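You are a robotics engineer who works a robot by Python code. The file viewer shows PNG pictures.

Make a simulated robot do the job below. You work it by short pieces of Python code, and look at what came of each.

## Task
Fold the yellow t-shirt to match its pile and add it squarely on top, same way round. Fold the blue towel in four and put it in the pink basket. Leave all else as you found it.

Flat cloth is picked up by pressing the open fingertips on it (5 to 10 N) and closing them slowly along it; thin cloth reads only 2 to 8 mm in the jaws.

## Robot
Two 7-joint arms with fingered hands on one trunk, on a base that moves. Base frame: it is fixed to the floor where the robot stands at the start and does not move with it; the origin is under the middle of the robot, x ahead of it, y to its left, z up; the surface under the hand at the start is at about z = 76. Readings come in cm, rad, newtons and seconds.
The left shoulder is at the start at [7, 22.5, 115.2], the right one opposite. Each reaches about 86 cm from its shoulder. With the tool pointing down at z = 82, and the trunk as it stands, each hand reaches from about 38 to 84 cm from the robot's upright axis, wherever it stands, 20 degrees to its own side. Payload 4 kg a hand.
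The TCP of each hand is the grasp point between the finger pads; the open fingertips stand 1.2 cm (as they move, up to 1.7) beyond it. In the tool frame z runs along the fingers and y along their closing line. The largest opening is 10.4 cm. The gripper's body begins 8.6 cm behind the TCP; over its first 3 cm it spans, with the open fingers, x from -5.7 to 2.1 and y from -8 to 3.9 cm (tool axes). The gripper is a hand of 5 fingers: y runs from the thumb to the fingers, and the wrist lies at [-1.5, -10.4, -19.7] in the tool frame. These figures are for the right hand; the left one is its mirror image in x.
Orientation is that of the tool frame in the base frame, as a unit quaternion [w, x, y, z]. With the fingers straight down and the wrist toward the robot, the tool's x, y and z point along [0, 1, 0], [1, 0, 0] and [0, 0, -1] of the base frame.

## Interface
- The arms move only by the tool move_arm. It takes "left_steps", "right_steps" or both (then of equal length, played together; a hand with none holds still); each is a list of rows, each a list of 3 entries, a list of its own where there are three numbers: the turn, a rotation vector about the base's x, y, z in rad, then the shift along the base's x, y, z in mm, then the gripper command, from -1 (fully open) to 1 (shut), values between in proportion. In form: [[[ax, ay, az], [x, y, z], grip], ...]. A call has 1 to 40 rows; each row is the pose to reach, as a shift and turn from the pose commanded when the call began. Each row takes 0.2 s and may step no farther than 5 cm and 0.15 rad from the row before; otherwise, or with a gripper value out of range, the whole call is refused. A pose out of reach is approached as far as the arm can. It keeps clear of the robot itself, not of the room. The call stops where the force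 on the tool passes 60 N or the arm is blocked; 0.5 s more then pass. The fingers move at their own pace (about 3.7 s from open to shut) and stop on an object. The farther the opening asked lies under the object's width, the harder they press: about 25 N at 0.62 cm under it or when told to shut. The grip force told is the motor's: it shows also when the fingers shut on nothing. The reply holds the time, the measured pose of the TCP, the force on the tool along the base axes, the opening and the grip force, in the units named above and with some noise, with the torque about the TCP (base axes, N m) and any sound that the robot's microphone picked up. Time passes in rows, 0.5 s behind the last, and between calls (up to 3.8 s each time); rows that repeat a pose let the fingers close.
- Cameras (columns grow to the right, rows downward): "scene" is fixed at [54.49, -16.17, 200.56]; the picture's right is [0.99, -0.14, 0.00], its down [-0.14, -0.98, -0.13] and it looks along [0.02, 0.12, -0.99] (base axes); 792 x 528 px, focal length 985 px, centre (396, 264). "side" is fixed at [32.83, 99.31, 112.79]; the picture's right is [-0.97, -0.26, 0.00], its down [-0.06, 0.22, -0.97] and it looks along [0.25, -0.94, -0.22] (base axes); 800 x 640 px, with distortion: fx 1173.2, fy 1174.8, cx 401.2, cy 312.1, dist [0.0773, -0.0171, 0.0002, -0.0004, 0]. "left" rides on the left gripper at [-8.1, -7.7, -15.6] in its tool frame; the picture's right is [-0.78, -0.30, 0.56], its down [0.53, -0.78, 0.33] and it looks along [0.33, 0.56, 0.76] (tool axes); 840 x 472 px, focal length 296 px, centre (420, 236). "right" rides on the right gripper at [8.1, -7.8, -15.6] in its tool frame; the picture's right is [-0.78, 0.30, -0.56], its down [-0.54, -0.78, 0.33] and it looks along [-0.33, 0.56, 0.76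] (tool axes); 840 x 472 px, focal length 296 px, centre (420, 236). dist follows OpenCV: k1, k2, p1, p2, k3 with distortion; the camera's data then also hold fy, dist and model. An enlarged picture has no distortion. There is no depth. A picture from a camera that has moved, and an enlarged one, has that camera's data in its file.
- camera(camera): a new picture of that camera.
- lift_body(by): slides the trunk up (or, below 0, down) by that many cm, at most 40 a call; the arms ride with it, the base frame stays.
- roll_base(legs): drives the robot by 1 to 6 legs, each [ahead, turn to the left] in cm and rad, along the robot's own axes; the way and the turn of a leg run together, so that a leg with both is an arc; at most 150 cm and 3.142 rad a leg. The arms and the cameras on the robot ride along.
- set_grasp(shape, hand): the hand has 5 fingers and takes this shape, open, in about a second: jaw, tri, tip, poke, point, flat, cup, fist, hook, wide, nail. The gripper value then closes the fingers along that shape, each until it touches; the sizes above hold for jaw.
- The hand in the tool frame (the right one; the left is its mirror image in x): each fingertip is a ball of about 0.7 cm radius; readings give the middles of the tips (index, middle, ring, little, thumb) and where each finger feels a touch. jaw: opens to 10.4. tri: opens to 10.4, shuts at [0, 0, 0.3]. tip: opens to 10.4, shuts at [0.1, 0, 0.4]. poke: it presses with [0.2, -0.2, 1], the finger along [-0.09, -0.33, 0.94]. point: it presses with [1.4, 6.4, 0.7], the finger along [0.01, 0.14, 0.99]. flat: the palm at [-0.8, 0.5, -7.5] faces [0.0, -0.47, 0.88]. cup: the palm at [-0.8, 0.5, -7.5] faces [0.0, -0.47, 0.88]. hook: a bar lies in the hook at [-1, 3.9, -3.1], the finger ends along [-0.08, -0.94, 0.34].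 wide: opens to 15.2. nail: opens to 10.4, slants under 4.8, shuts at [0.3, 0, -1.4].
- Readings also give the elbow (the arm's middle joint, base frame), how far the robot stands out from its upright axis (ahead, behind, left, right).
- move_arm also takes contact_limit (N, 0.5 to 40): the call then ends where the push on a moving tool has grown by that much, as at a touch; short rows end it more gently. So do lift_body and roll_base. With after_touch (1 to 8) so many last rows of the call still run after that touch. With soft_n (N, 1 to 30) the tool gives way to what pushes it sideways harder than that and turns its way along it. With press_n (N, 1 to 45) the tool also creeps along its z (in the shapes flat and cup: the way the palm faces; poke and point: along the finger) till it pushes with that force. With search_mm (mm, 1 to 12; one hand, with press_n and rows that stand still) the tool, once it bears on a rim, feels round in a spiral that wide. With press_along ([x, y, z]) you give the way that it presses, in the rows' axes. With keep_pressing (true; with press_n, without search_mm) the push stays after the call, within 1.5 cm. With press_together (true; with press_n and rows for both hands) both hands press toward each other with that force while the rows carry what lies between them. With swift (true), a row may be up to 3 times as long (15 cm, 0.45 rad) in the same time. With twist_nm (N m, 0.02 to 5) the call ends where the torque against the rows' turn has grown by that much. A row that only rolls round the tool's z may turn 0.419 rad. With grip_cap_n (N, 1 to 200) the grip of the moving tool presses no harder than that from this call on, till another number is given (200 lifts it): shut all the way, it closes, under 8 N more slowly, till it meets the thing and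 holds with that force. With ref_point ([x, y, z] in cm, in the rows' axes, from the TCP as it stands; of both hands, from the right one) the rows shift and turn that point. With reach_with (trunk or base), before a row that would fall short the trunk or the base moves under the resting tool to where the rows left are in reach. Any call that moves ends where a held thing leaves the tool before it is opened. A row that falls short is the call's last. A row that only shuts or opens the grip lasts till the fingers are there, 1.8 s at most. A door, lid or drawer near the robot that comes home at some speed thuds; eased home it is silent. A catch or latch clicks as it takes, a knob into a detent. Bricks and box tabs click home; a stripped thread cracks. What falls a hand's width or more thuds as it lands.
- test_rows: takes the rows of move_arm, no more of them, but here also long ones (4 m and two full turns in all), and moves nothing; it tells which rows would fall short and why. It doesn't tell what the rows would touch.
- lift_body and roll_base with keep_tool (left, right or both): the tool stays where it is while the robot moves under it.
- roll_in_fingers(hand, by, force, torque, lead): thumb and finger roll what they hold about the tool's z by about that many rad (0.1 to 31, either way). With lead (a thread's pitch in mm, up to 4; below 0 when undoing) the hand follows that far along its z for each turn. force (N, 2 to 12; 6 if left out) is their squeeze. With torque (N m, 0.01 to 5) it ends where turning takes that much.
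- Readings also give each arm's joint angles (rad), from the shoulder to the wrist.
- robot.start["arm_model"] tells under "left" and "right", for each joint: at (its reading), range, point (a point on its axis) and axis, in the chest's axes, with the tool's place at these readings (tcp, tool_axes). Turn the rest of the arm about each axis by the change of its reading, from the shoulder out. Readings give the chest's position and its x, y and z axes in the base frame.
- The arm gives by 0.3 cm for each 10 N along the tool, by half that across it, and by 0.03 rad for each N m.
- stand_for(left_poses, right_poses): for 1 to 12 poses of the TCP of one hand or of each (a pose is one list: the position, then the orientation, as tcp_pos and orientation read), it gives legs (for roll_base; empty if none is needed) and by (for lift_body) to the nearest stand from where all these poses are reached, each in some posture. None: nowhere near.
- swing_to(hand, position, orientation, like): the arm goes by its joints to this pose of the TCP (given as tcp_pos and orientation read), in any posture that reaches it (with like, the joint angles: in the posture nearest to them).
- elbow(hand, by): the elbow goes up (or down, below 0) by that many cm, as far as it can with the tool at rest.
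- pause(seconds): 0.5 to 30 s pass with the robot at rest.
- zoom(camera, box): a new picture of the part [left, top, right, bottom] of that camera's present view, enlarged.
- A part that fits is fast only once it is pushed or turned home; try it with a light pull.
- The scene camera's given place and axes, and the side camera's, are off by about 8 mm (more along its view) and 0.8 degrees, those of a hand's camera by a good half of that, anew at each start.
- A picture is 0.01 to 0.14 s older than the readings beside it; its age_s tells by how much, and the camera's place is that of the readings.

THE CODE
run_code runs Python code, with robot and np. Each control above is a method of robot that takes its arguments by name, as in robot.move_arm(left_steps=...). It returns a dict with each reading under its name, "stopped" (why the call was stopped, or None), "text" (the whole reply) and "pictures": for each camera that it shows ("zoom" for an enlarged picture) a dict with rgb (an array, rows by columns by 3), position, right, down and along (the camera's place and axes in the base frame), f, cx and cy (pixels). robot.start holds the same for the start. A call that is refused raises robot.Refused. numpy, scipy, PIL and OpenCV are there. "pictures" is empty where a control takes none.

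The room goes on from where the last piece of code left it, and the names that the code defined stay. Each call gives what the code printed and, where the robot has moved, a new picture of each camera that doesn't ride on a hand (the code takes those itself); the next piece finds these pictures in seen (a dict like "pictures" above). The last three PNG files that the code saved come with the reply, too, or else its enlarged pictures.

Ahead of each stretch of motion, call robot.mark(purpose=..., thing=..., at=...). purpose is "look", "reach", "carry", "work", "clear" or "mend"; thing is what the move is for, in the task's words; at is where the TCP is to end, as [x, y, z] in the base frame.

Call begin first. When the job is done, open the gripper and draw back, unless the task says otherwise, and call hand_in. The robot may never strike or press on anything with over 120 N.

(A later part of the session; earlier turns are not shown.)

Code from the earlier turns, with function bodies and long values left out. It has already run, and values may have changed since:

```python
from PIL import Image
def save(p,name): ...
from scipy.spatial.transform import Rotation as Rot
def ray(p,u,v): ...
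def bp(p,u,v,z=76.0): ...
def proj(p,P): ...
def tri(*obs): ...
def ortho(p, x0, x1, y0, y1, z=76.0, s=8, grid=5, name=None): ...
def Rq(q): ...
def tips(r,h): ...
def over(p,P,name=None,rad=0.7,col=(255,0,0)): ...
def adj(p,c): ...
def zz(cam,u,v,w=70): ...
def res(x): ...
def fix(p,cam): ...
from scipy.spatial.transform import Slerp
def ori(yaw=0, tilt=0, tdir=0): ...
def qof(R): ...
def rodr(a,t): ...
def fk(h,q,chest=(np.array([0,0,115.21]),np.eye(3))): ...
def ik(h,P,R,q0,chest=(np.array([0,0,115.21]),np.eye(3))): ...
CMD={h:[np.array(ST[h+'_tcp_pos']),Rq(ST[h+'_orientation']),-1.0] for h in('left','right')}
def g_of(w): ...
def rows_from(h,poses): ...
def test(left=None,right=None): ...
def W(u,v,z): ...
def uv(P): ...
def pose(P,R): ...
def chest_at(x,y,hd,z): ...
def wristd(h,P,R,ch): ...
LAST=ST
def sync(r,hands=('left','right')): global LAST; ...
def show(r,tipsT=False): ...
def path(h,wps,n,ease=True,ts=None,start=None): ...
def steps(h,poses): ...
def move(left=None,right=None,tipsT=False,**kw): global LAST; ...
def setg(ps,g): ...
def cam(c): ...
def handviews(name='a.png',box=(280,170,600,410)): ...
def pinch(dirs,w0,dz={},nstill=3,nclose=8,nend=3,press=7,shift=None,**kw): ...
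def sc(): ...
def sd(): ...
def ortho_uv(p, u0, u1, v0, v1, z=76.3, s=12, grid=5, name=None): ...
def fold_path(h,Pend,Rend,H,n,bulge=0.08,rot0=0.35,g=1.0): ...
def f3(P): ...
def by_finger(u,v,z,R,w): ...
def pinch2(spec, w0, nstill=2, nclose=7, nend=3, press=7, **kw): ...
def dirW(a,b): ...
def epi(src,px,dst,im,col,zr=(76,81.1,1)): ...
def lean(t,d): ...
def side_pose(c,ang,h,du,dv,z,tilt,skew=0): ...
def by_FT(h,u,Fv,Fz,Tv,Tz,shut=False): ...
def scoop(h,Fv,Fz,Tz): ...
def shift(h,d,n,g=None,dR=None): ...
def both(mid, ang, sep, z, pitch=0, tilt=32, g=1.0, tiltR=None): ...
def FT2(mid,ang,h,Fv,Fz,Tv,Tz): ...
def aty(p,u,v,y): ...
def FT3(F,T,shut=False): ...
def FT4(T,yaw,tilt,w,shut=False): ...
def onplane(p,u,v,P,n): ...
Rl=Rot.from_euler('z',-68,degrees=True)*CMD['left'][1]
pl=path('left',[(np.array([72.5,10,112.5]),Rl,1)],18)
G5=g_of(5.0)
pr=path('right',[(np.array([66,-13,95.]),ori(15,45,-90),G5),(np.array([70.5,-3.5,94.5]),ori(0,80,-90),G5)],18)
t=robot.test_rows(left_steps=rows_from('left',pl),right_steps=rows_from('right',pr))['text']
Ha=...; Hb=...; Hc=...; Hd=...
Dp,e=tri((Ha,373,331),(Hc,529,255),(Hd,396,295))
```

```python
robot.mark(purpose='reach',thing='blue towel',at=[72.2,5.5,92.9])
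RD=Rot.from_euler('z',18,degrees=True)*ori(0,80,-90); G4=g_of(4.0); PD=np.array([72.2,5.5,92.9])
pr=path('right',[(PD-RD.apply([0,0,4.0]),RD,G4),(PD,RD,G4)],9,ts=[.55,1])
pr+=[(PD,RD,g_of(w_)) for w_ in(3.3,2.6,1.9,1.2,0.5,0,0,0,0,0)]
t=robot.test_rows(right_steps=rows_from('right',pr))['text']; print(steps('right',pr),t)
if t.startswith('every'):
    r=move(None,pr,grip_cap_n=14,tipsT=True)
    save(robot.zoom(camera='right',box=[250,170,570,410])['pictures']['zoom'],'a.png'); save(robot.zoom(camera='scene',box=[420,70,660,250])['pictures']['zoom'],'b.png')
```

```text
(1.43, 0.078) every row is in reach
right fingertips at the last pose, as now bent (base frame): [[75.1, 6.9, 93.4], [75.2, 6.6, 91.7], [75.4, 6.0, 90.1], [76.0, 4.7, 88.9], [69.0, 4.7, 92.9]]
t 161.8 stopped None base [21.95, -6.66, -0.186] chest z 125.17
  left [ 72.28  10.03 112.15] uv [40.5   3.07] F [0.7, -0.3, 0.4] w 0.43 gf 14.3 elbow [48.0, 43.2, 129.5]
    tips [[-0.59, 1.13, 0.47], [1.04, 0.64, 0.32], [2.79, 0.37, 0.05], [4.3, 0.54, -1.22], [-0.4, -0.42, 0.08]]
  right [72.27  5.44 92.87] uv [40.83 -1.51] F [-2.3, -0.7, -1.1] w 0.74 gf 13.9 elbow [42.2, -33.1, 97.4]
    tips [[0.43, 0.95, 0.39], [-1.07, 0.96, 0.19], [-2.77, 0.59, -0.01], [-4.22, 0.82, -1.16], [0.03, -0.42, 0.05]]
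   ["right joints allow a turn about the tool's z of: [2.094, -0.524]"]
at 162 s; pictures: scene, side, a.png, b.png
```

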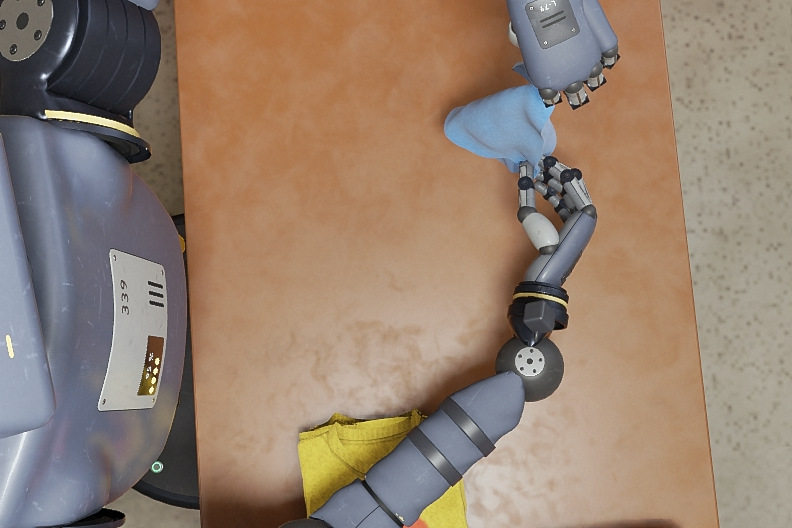

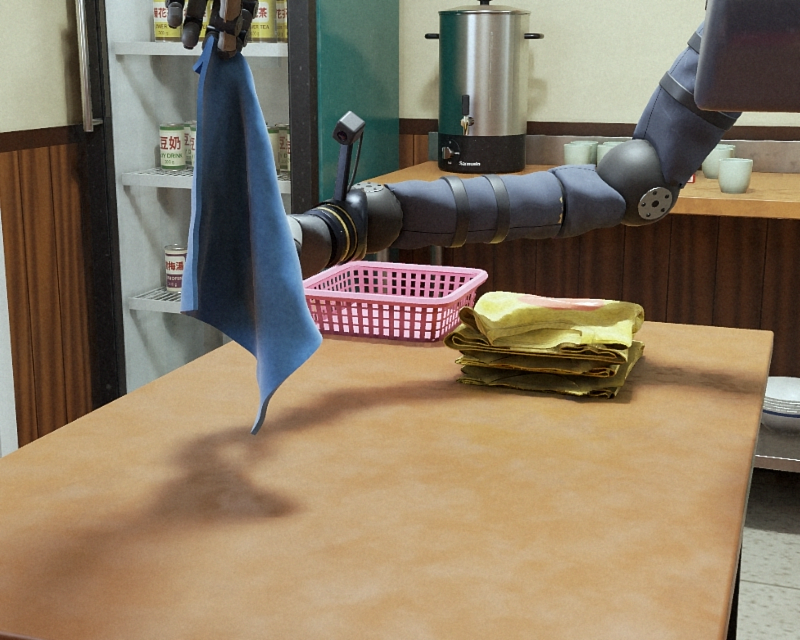

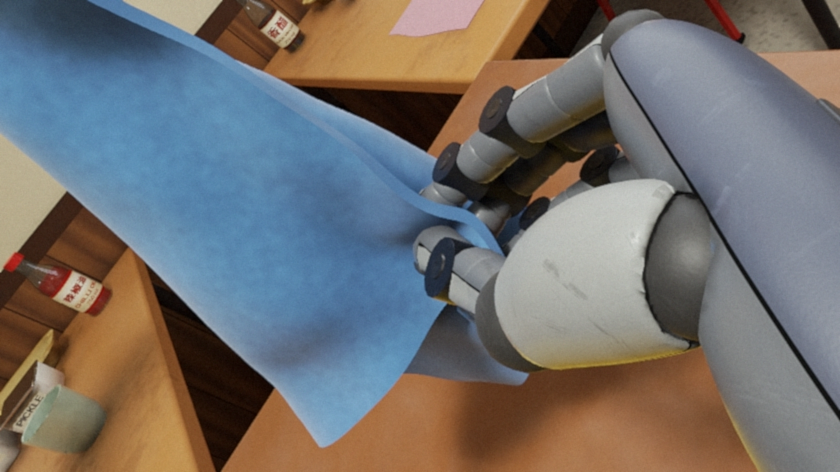

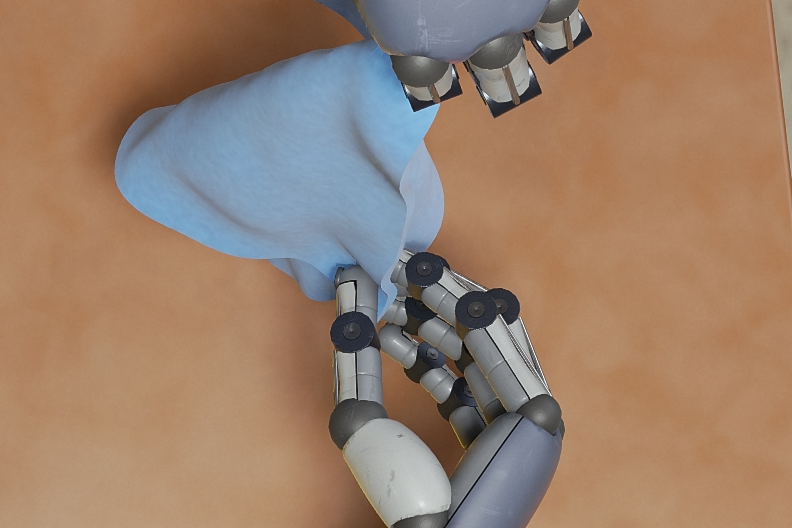

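```python
robot.mark(purpose='work',thing='blue towel',at=[76,-9,103])
PL_,PR_=CMD['left'][0].copy(),CMD['right'][0].copy()
PL_=np.array(LAST['left_tcp_pos']); CMD['left'][0]=PL_.copy()
v0=PL_-PR_; el0=np.arctan2(v0[2],v0[1]); m0=(PL_+PR_)/2; m1=np.array([76,1.0,103.])
RLt=ori(-10,6,90); RRt=ori(10,12,-90); n=20
s=np.arange(1,n+1)/n; s=0.4*s+0.6*s*s*(3-2*s)
sL=Slerp([0,1],Rot.concatenate([CMD['left'][1],RLt])); sR=Slerp([0,1],Rot.concatenate([CMD['right'][1],RRt]))
pl=[];pr=[]
for a_ in s:
    el=el0*(1-a_); L_=np.linalg.norm(v0)-0.6*np.sin(np.pi*a_)-0.1*a_; v_=np.array([0,np.cos(el),np.sin(el)])*L_/2; m_=m0+(m1-m0)*a_
    pl.append((m_+v_,sL(a_),1.0)); pr.append((m_-v_,sR(a_),1.0))
t=robot.test_rows(left_steps=rows_from('left',pl),right_steps=rows_from('right',pr))['text']; print(steps('left',pl),steps('right',pr),t)
if t.startswith('every'):
    r=move(pl,pr); print(r['left_joint angles'],r['right_joint angles'])
    Hc=cam('left'); Hd=cam('right'); Image.fromarray(np.vstack([Hc['rgb'],Hd['rgb']]).astype(np.uint8)).save('c.png')
```

```text
(0.72, 0.077) (1.21, 0.078) every row is in reach
left fingertips at the last pose, as now bent (base frame): [[77.0, 10.0, 102.6], [76.9, 11.8, 102.6], [76.9, 13.5, 102.7], [77.3, 15.1, 103.8], [75.5, 10.5, 102.9]]
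right fingertips at the last pose, as now bent (base frame): [[76.9, -8.2, 102.7], [77.2, -9.7, 102.6], [77.1, -11.5, 102.4], [77.5, -13.2, 103.3], [75.6, -9.0, 103.0]]
t 166.7 stopped None base [21.95, -6.66, -0.186] chest z 125.3
  left [ 76.01  10.91 102.99] uv [44.15  4.22] F [0.3, -0.5, 1.2] w 0.43 gf 14.0 elbow [50.0, 42.3, 127.9]
  right [ 76.04  -8.89 103.01] uv [ 45.65 -15.52] F [0.5, 1.6, -0.8] w 0.7 gf 13.7 elbow [52.5, -42.8, 113.1]
   ["left joints allow a turn about the tool's z of: [3.665, -2.094]", "right joints allow a turn about the tool's z of: [2.443, -2.618]"]
[1.868, 1.262, -2.016, 2.178, 0.988, -0.956, 1.178] [1.161, 0.278, -1.203, 1.761, 0.742, -1.339, 1.045]
at 167 s; pictures: scene, side, c.png
```

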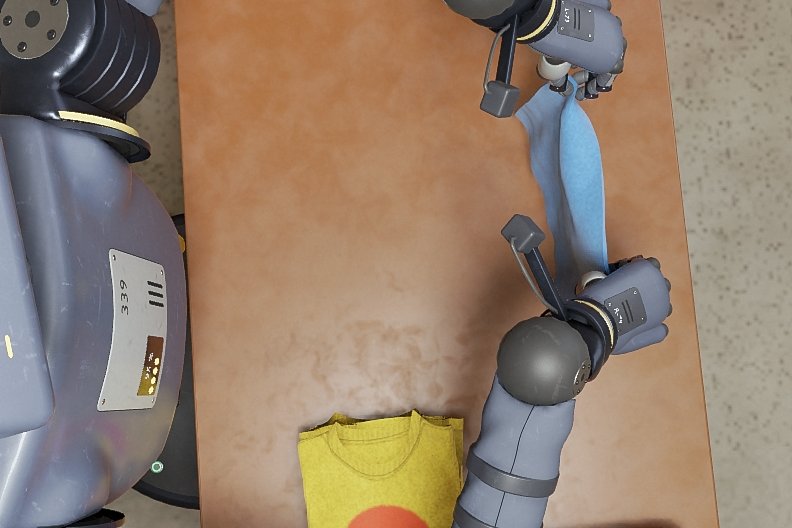

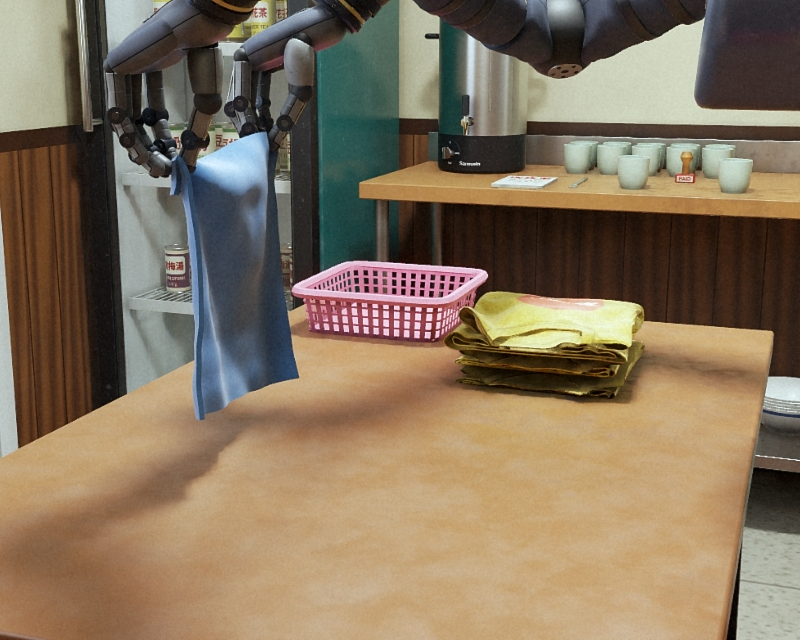

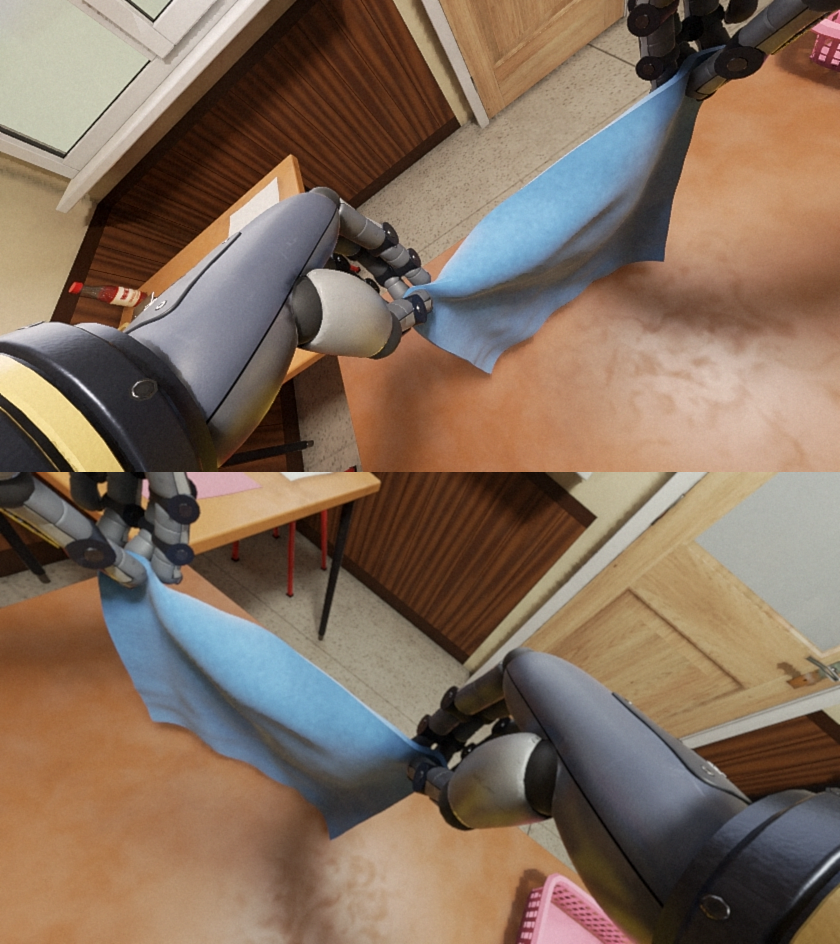

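```python
Sx=fix(seen['scene'],'scene'); Dx=fix(seen['side'],'side')
Bq,e=tri((Hc,490,373),(Hd,152,249),(Dx,201,419),(Sx,515,114)); print('B',Bq,e)
Cq,e=tri((Hc,664,261),(Hd,331,367),(Dx,298,377)); print('C',Cq,e,np.linalg.norm(Bq-Cq))
save(robot.zoom(camera='side',box=[130,110,330,270])['pictures']['zoom'],'a.png')
save(robot.zoom(camera='left',box=[620,20,780,120])['pictures']['zoom'],'b.png')
```

```text
B [73.35 14.6  82.3 ] [0.16, 0.3, 0.15, 0.25]
C [73.49 -8.41 79.37] [0.16, 0.14, 0.08] 23.193866088555335
at 168 s; pictures: a.png, b.png
```

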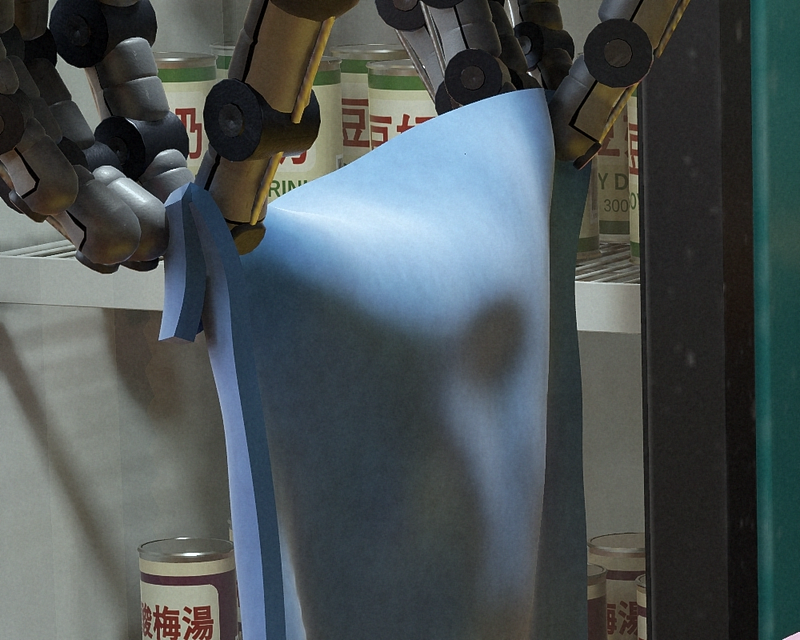

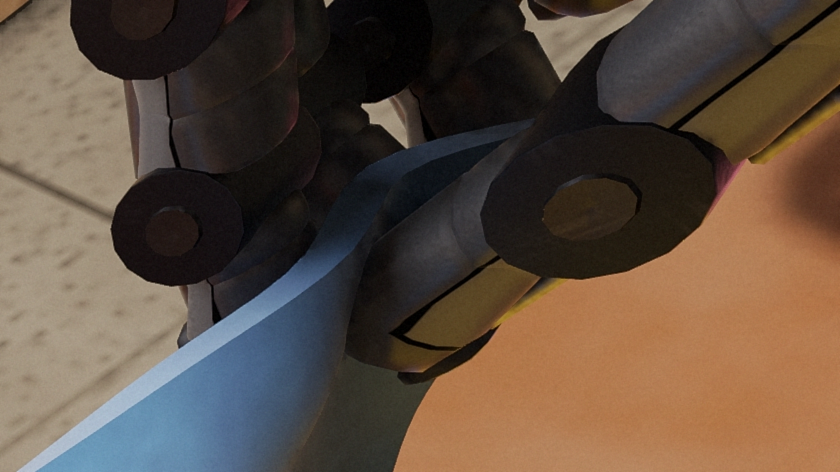

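```python
robot.mark(purpose='work',thing='blue towel',at=[65.5,-8.8,89.5])
def pitchR(R,deg): return lean(deg,180)*R
wp=[(81.5,99.6,4),(80.5,97.0,10),(77.5,95.3,14),(74,93.6,16),(70.5,91.0,14),(67.5,88.3,8),(65.5,86.8,2)]
tsx=[.2,.33,.46,.6,.74,.88,1]
pl=path('left',[(np.array([x_,10.9,z_]),pitchR(RLt,p_),1) for x_,z_,p_ in wp],24,ts=tsx)
pr=path('right',[(np.array([x_,-8.75,z_+2.6]),pitchR(RRt,p_),1) for x_,z_,p_ in wp],24,ts=tsx)
t=robot.test_rows(left_steps=rows_from('left',pl),right_steps=rows_from('right',pr))['text']; print(steps('left',pl),steps('right',pr),t)
if t.startswith('every'):
    r=move(pl,pr); print(r['left_joint angles'],r['right_joint angles'])
    Hc=cam('left'); Hd=cam('right'); Image.fromarray(np.vstack([Hc['rgb'],Hd['rgb']]).astype(np.uint8)).save('c.png')
    ortho(sc(),55,92,-18,20,z=76.45,s=18,grid=2,name='b.png'); save(robot.zoom(camera='side',box=[100,260,460,520])['pictures']['zoom'],'a.png')
```

```text
(1.6, 0.039) (1.6, 0.039) every row is in reach
left fingertips at the last pose, as now bent (base frame): [[66.5, 10.2, 86.5], [66.5, 11.8, 86.4], [66.4, 13.6, 86.6], [66.8, 15.1, 87.6], [65.1, 10.8, 86.7]]
right fingertips at the last pose, as now bent (base frame): [[66.4, -8.1, 89.2], [66.6, -9.7, 89.0], [66.6, -11.4, 88.9], [67.0, -13.1, 89.8], [65.2, -8.9, 89.4]]
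t 173.6 stopped None base [21.95, -6.66, -0.186] chest z 125.2
  left [65.47 10.88 86.84] uv [33.64  3.41] F [-0.1, -0.7, 0.3] w 0.43 gf 13.7 elbow [49.5, 42.5, 121.5]
  right [65.47 -8.77 89.33] uv [ 35.1  -16.19] F [1.0, 0.4, 0.9] w 0.66 gf 13.8 elbow [44.9, -45.3, 104.0]
   ["left joints allow a turn about the tool's z of: [0.698, -1.745]", "right joints allow a turn about the tool's z of: [1.047, -1.047]"]
[1.333, 1.265, -2.135, 2.32, 0.096, -0.93, 1.751] [0.812, 0.401, -1.379, 2.011, 0.298, -1.264, 1.236]
at 174 s; pictures: scene, side, c.png, b.png, a.png
```

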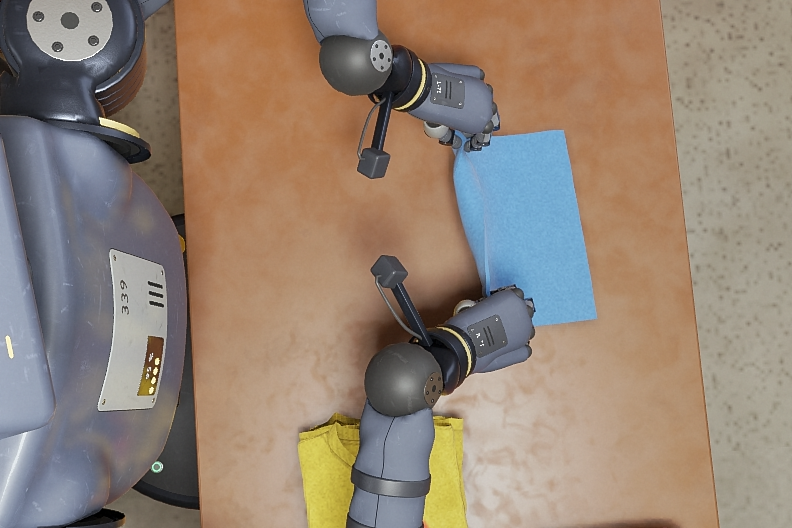

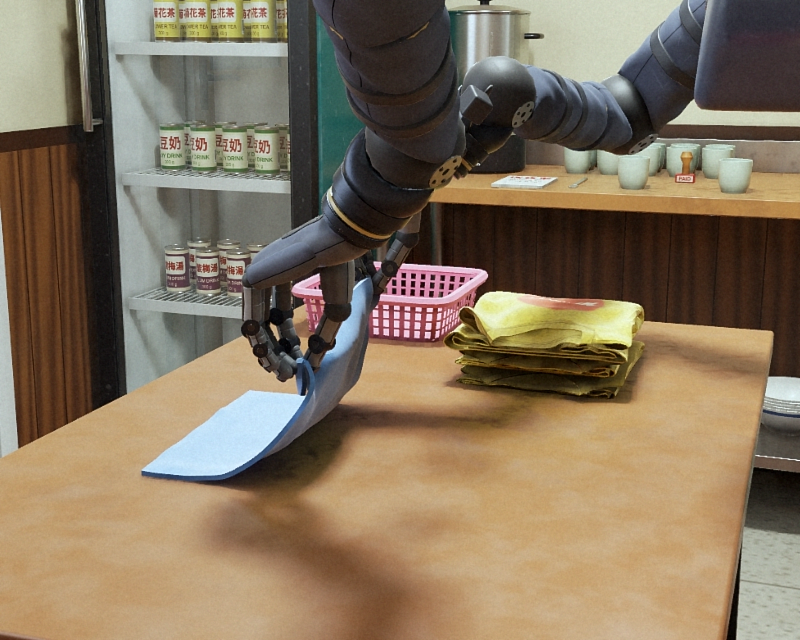

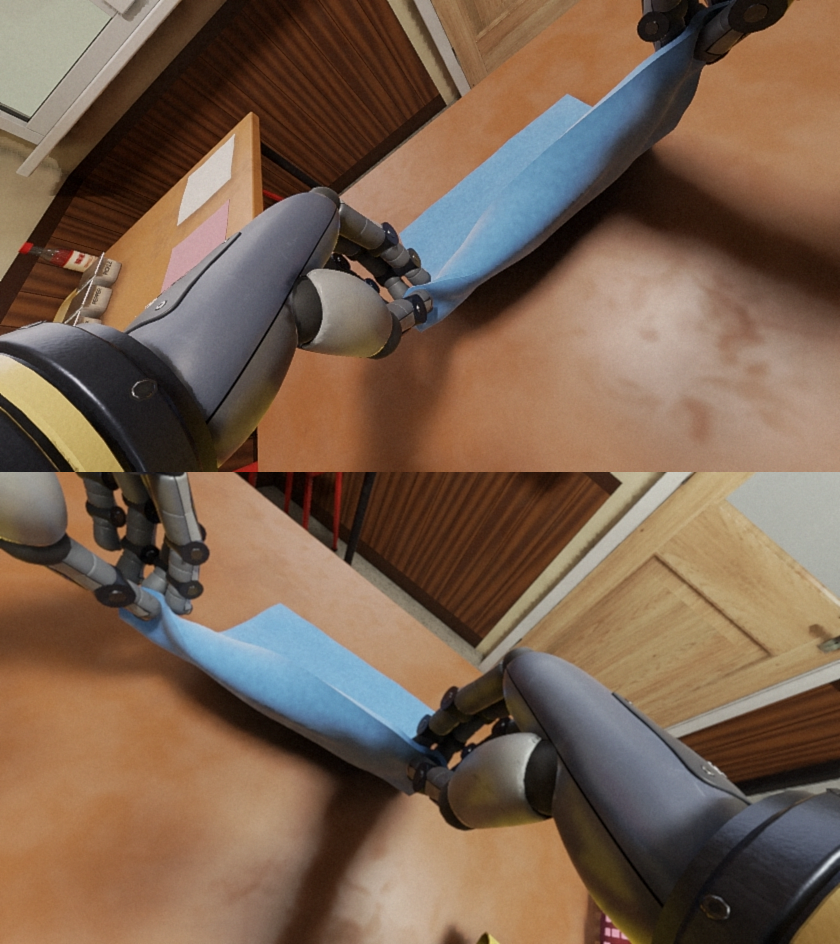

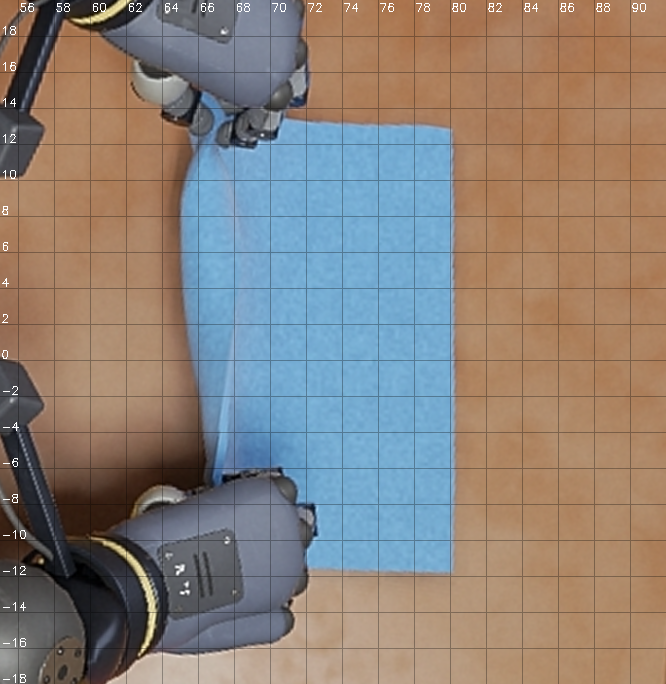

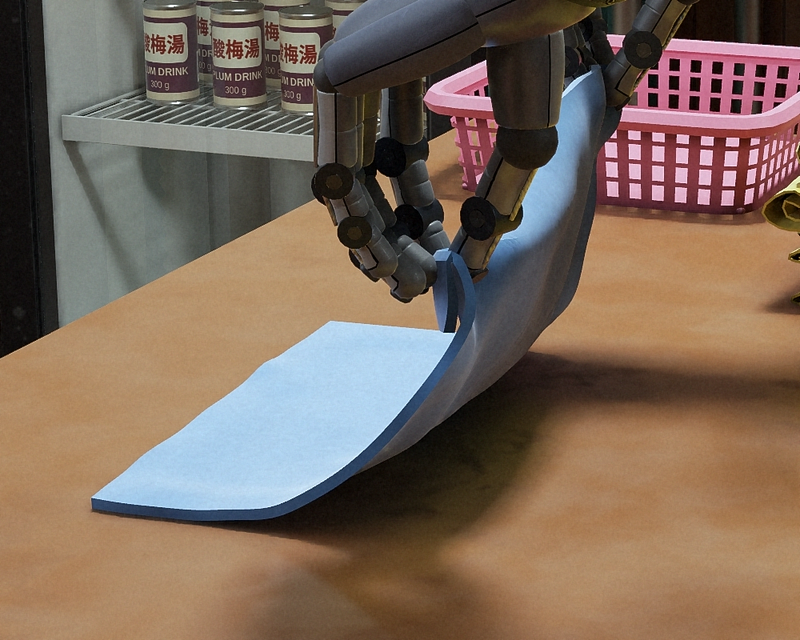

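```python
robot.mark(purpose='work',thing='blue towel',at=[78.3,-9.8,78.6])
pl=path('left',[(np.array([68.5,10.9,86.3]),pitchR(RLt,8),1),(np.array([72.5,11.0,83.8]),pitchR(RLt,18),1),(np.array([75.6,11.1,81.3]),pitchR(RLt,25),1),(np.array([75.9,11.1,79.4]),pitchR(RLt,25),1)],16,ts=[.25,.53,.8,1])
pr=path('right',[(np.array([69,-8.9,88.3]),RRt,1),(np.array([73.5,-9.3,85.0]),pitchR(RRt,-3),1),(np.array([77.2,-9.7,81.3]),pitchR(ori(10,8,-90),-6),1),(np.array([78.3,-9.8,78.7]),pitchR(ori(10,6,-90),-8),1)],16,ts=[.25,.53,.8,1])
t=robot.test_rows(left_steps=rows_from('left',pl),right_steps=rows_from('right',pr))['text']; print(steps('left',pl),steps('right',pr),t)
if t.startswith('every'):
    r=move(pl,pr); print(r['left_joint angles'],r['right_joint angles'])
    handviews('c.png',box=(280,130,700,410))
    ortho(sc(),55,92,-18,20,z=77,s=18,grid=2,name='b.png'); save(robot.zoom(camera='side',box=[100,330,400,520])['pictures']['zoom'],'a.png')
```

```text
(1.42, 0.05) (1.68, 0.025) every row is in reach
left fingertips at the last pose, as now bent (base frame): [[76.9, 10.4, 79.5], [76.9, 12.0, 79.5], [76.8, 13.8, 79.5], [76.8, 15.3, 80.7], [75.5, 11.0, 79.2]]
right fingertips at the last pose, as now bent (base frame): [[79.2, -9.2, 78.2], [79.3, -10.8, 78.3], [79.3, -12.5, 78.3], [79.9, -14.1, 79.2], [78.0, -9.9, 78.7]]
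t 177.5 stopped None base [21.95, -6.66, -0.186] chest z 125.14
  left [75.85 11.1  79.37] uv [43.98  4.4 ] F [0.4, -0.6, -1.2] w 0.43 gf 14.3 elbow [53.6, 37.7, 114.8]
  right [78.29 -9.79 78.73] uv [ 47.96 -16.25] F [0.2, 0.2, 0.0] w 0.66 gf 13.8 elbow [50.2, -37.3, 105.6]
   ["left joints allow a turn about the tool's z of: [1.396, -2.793]", "right joints allow a turn about the tool's z of: [1.047, -1.222]"]
[1.044, 1.011, -2.08, 1.857, -0.59, -0.986, 2.22] [0.927, 0.129, -1.403, 1.189, 0.641, -0.939, 0.874]
at 177 s; pictures: scene, side, c.png, b.png, a.png
```

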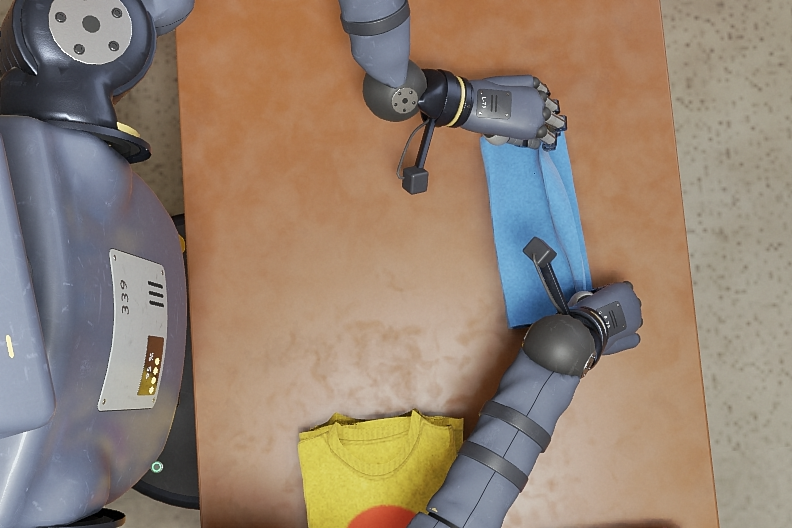

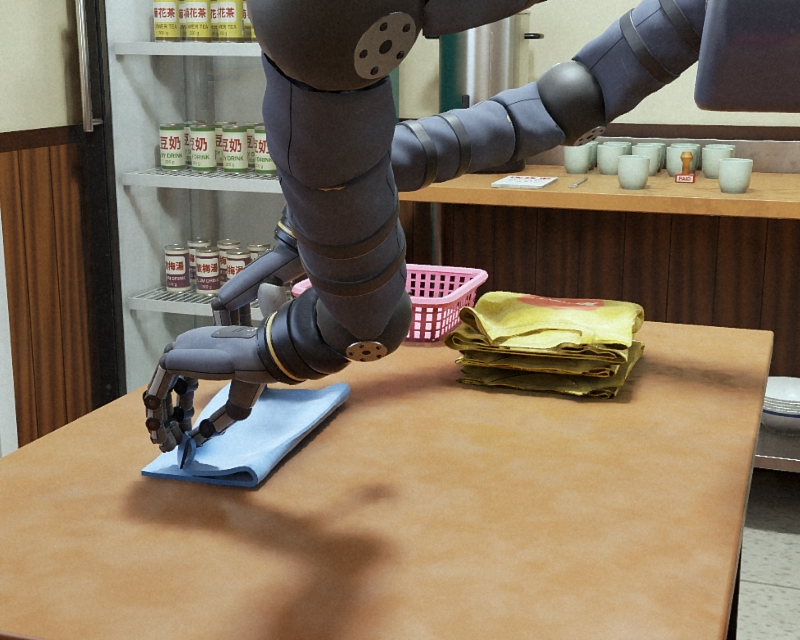

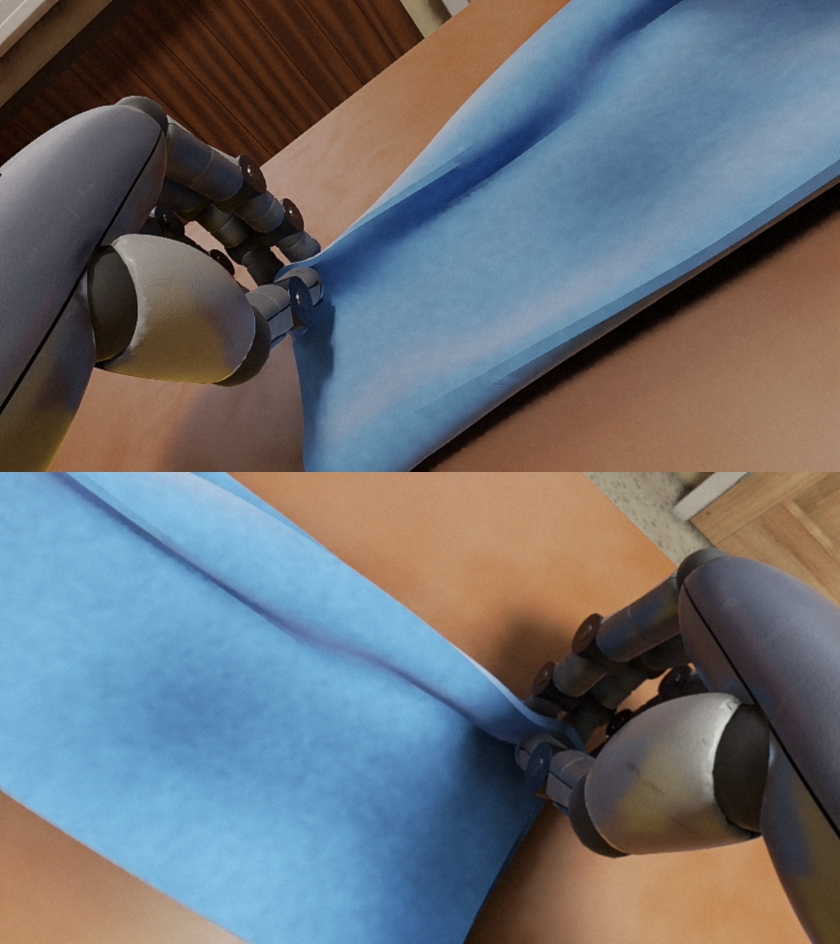

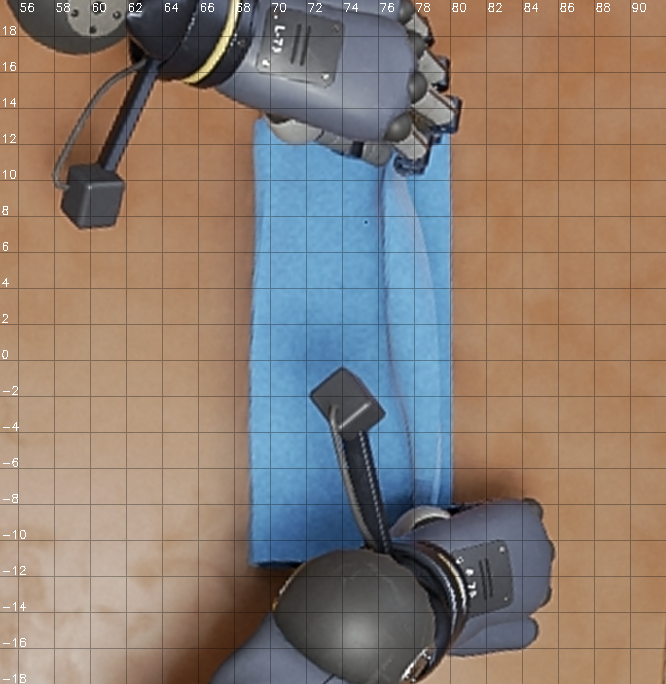

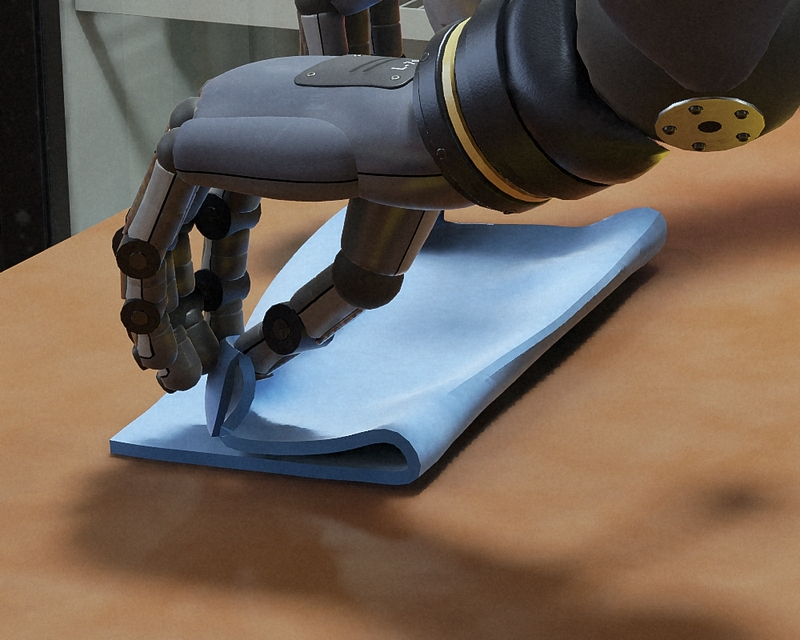

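```python
PLc,RLc,_=CMD['left']; PRc,RRc,_=CMD['right']
dl=[(-0.2,0.6),(-0.7,1.0),(-1.3,1.0),(-1.8,0.7),(-1.9,0.4)]
pl=[(PLc+np.array([a_,0,b_]),RLc,1.0) for a_,b_ in dl]; pr=[(PRc+np.array([a_*0.9,0,b_]),RRc,1.0) for a_,b_ in dl]
r=move(pl,pr)
ortho(sc(),55,92,-18,20,z=77,s=18,grid=2,name='b.png'); save(robot.zoom(camera='side',box=[100,330,400,520])['pictures']['zoom'],'a.png')
```

```text
t 179.0 stopped None base [21.95, -6.66, -0.186] chest z 125.14
  left [73.99 11.12 79.85] uv [42.12  4.28] F [0.6, -2.5, -0.9] w 0.43 gf 13.4 elbow [52.9, 38.3, 114.8]
  right [76.61 -9.87 79.05] uv [ 46.29 -16.46] F [0.3, 1.2, 1.2] w 0.66 gf 13.4 elbow [49.5, -38.5, 105.2]
   ["left joints allow a turn about the tool's z of: [1.047, -2.443]", "right joints allow a turn about the tool's z of: [1.222, -1.396]"]
at 179 s; pictures: scene, side, b.png, a.png
```

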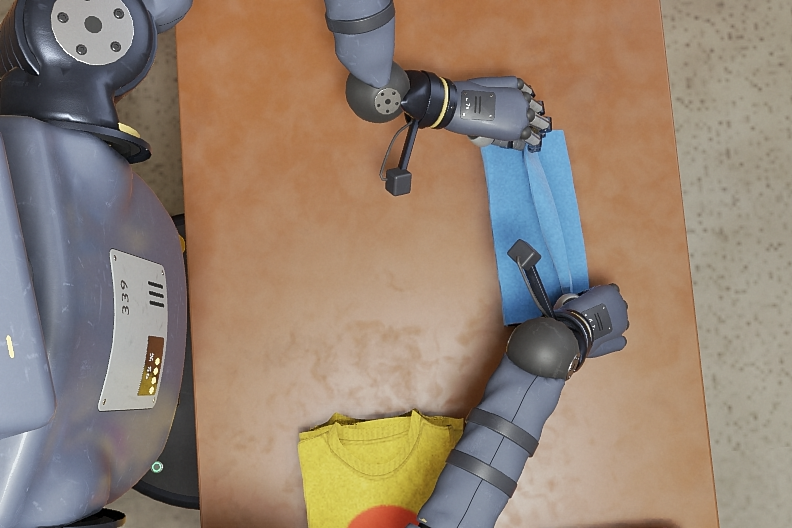

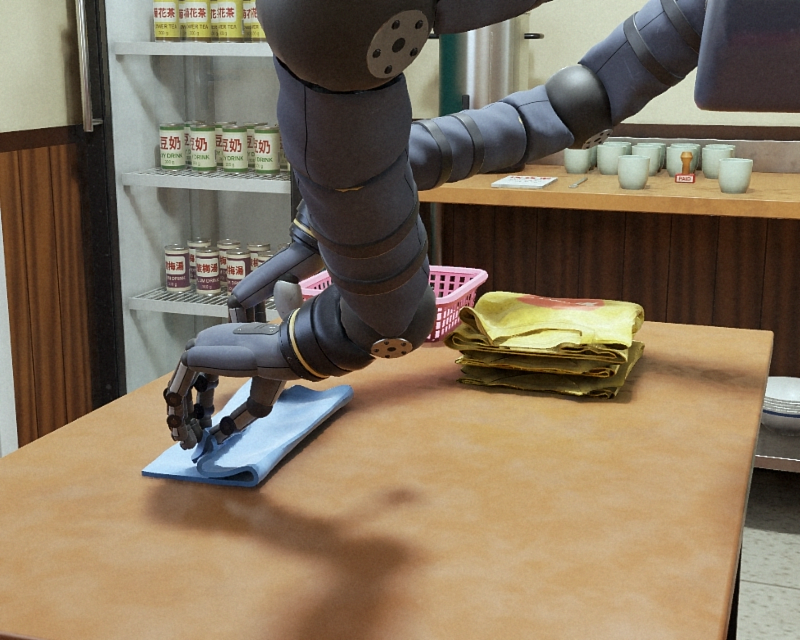

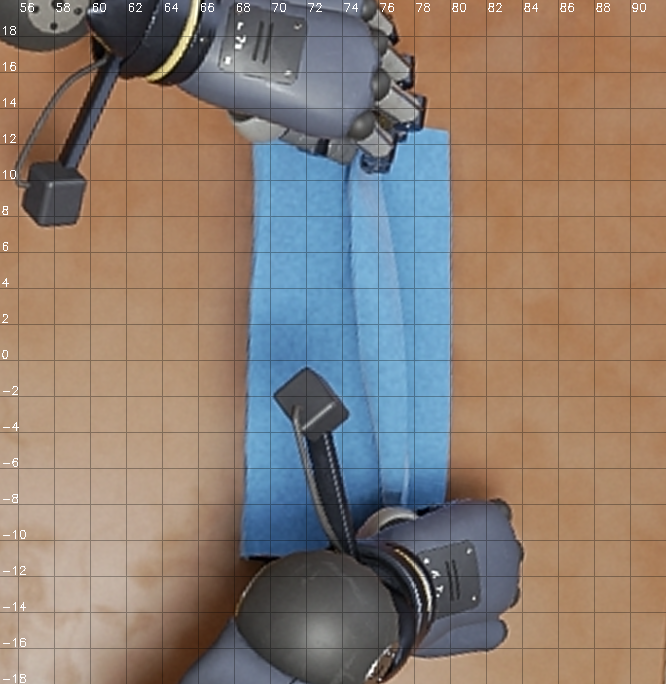

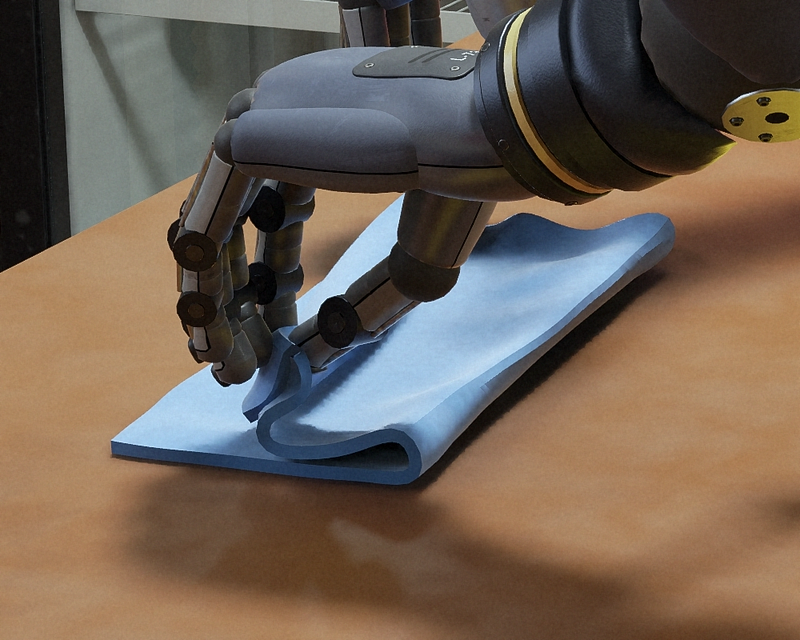

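```python
robot.mark(purpose='mend',thing='blue towel',at=[76.6,-9.9,78.7])
pl=path('left',[(np.array([72.3,11.1,83.5]),pitchR(RLt,18),1),(np.array([69.3,11.1,85.8]),pitchR(RLt,12),1),(np.array([71.6,11.1,83.7]),pitchR(RLt,20),1),(np.array([73.8,11.1,81.4]),pitchR(RLt,27),1),(np.array([74.1,11.1,79.6]),pitchR(RLt,28),1)],18,ts=[.22,.45,.63,.83,1])
pr=path('right',[(np.array([73.6,-9.8,84.3]),RRc,1),(np.array([69.8,-9.6,87.8]),RRc,1),(np.array([72.8,-9.8,85.0]),RRc,1),(np.array([75.7,-10.0,81.4]),RRc,1),(np.array([76.7,-10.1,78.7]),RRc,1)],18,ts=[.22,.45,.63,.83,1])
print(steps('left',pl),steps('right',pr))
r=move(pl,pr)
ortho(sc(),55,92,-18,20,z=77,s=18,grid=2,name='b.png'); save(robot.zoom(camera='side',box=[100,330,400,520])['pictures']['zoom'],'a.png')
```

```text
(1.46, 0.055) (1.91, 0.0)
t 183.0 stopped None base [21.95, -6.66, -0.186] chest z 125.23
  left [74.14 11.07 79.56] uv [42.28  4.24] F [0.2, -1.4, 0.2] w 0.47 gf 14.1 elbow [53.1, 37.8, 114.1]
  right [ 76.73 -10.15  78.69] uv [ 46.43 -16.73] F [0.3, 2.4, 0.3] w 0.66 gf 13.7 elbow [49.6, -38.6, 105.4]
   ["left joints allow a turn about the tool's z of: [1.571, -2.793]", "right joints allow a turn about the tool's z of: [1.222, -1.396]"]
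at 183 s; pictures: scene, side, b.png, a.png
```

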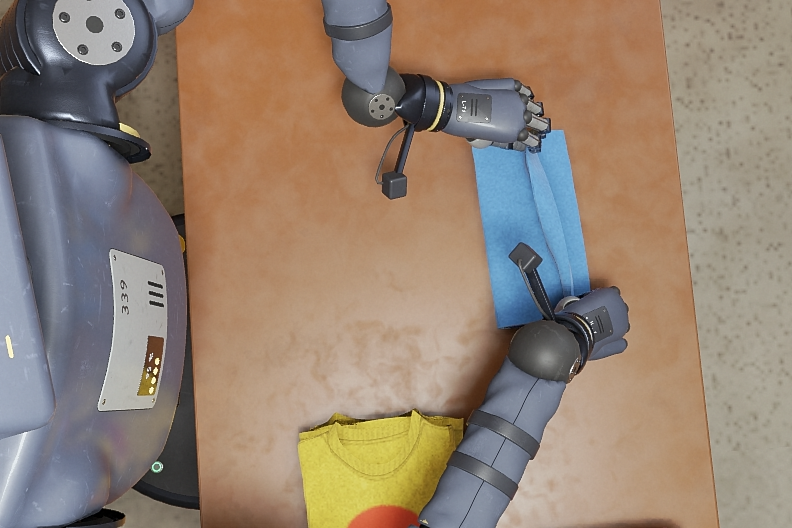

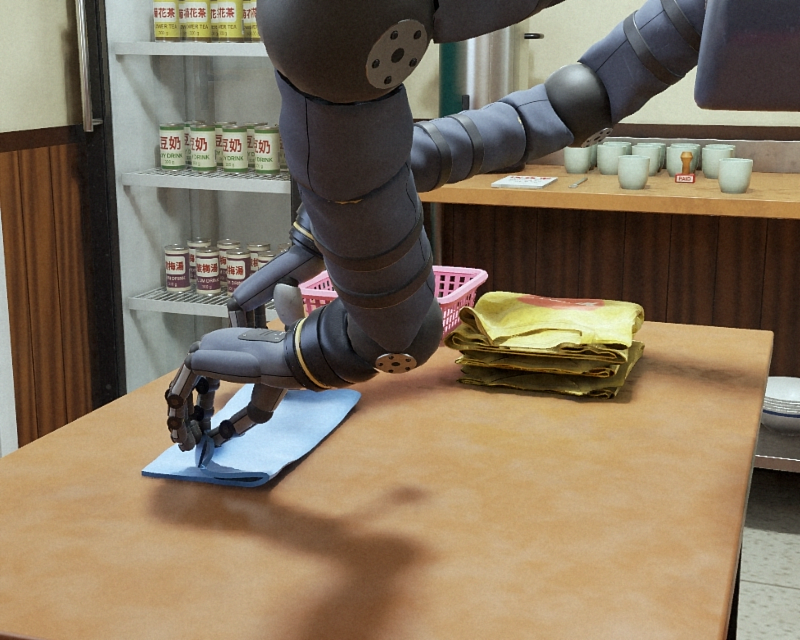

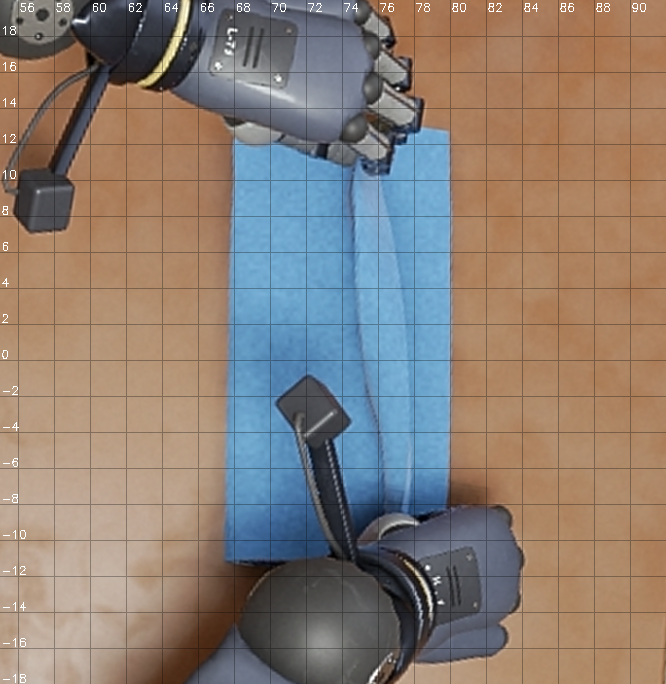

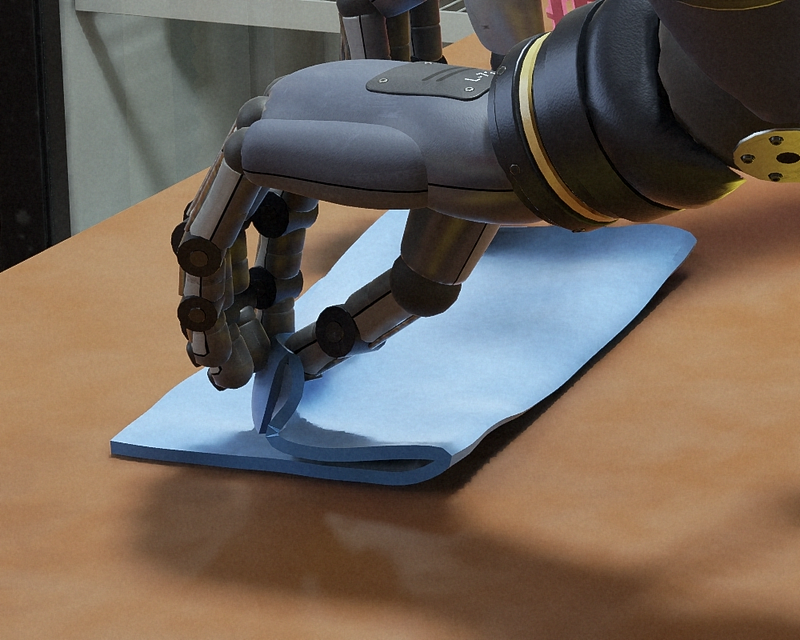

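```python
robot.mark(purpose='clear',thing='blue towel',at=[76.7,-10.1,85])
G35=g_of(3.5)
PLc,RLc,_=CMD['left']; PRc,RRc,_=CMD['right']
pl=[(PLc+np.array([a_,0,b_]),RLc,G35) for a_,b_ in((0.1,0),(0.3,0.1),(0.5,0.3),(0.7,0.6),(0.9,1.1),(1.0,1.8),(1.0,3.0))]
pr=[(PRc+np.array([a_,0,b_]),RRc,G35) for a_,b_ in((0.1,0),(0.2,0.1),(0.4,0.3),(0.6,0.6),(0.8,1.1),(0.9,1.8),(0.9,3.0))]
W6=6.5; G6=g_of(W6)
pl+=setg(path('left',[(np.array([72,14,88.]),ori(-15,15,170),-1),(np.array([60,27,95.]),ori(-25,10,160),-1)],13,start=pl[-1]),-1.0)
pr+=setg(path('right',[(np.array([76.3,-7,85.]),ori(40),G6),(np.array([74.3,-1.5,84.]),ori(88),G6)],13,start=pr[-1]),G6)
t=robot.test_rows(left_steps=rows_from('left',pl),right_steps=rows_from('right',pr))['text']; print(steps('left',pl),steps('right',pr),t)
if t.startswith('every'):
    r=move(pl,pr); print(r['left_joint angles'],r['right_joint angles'])
    Sx=sc(); Hd=cam('right')
    Image.fromarray(np.hstack([ortho(Sx,62,86,-18,20,z=76.9,s=18,grid=2),ortho(Hd,62,86,-18,20,z=76.9,s=18,grid=2)])).save('b.png'); save(robot.zoom(camera='side',box=[100,330,400,520])['pictures']['zoom'],'a.png')
```

```text
(2.67, 0.064) (1.2, 0.14) every row is in reach
left fingertips at the last pose, as now bent (base frame): [[60.8, 26.1, 94.7], [61.2, 27.6, 94.8], [61.5, 29.4, 95.1], [62.1, 30.7, 96.4], [59.6, 27.0, 94.8]]
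right fingertips at the last pose, as now bent (base frame): [[73.8, -0.5, 83.6], [75.4, -0.7, 83.8], [77.1, -1.1, 84.0], [78.6, -0.9, 85.2], [74.3, -1.9, 84.0]]
t 188.1 stopped None base [21.95, -6.66, -0.186] chest z 125.24
  left [60.01 27.02 95.04] uv [27.  19.1] F [1.1, -0.2, 0.2] w 9.59 gf 0.2 elbow [26.7, 45.9, 131.7]
  right [74.23 -1.54 84.03] uv [43.3  -8.33] F [-0.2, 0.2, 0.5] w 6.55 gf 0.0 elbow [53.5, -33.3, 109.6]
   ["left joints allow a turn about the tool's z of: [4.363, -0.349]", "right joints allow a turn about the tool's z of: [2.094, -0.524]"]
[1.045, 2.058, -1.784, 2.365, 0.405, -0.162, 0.901] [1.07, -0.009, -1.442, 1.002, 1.578, -0.953, -0.904]
at 189 s; pictures: scene, side, b.png, a.png
```

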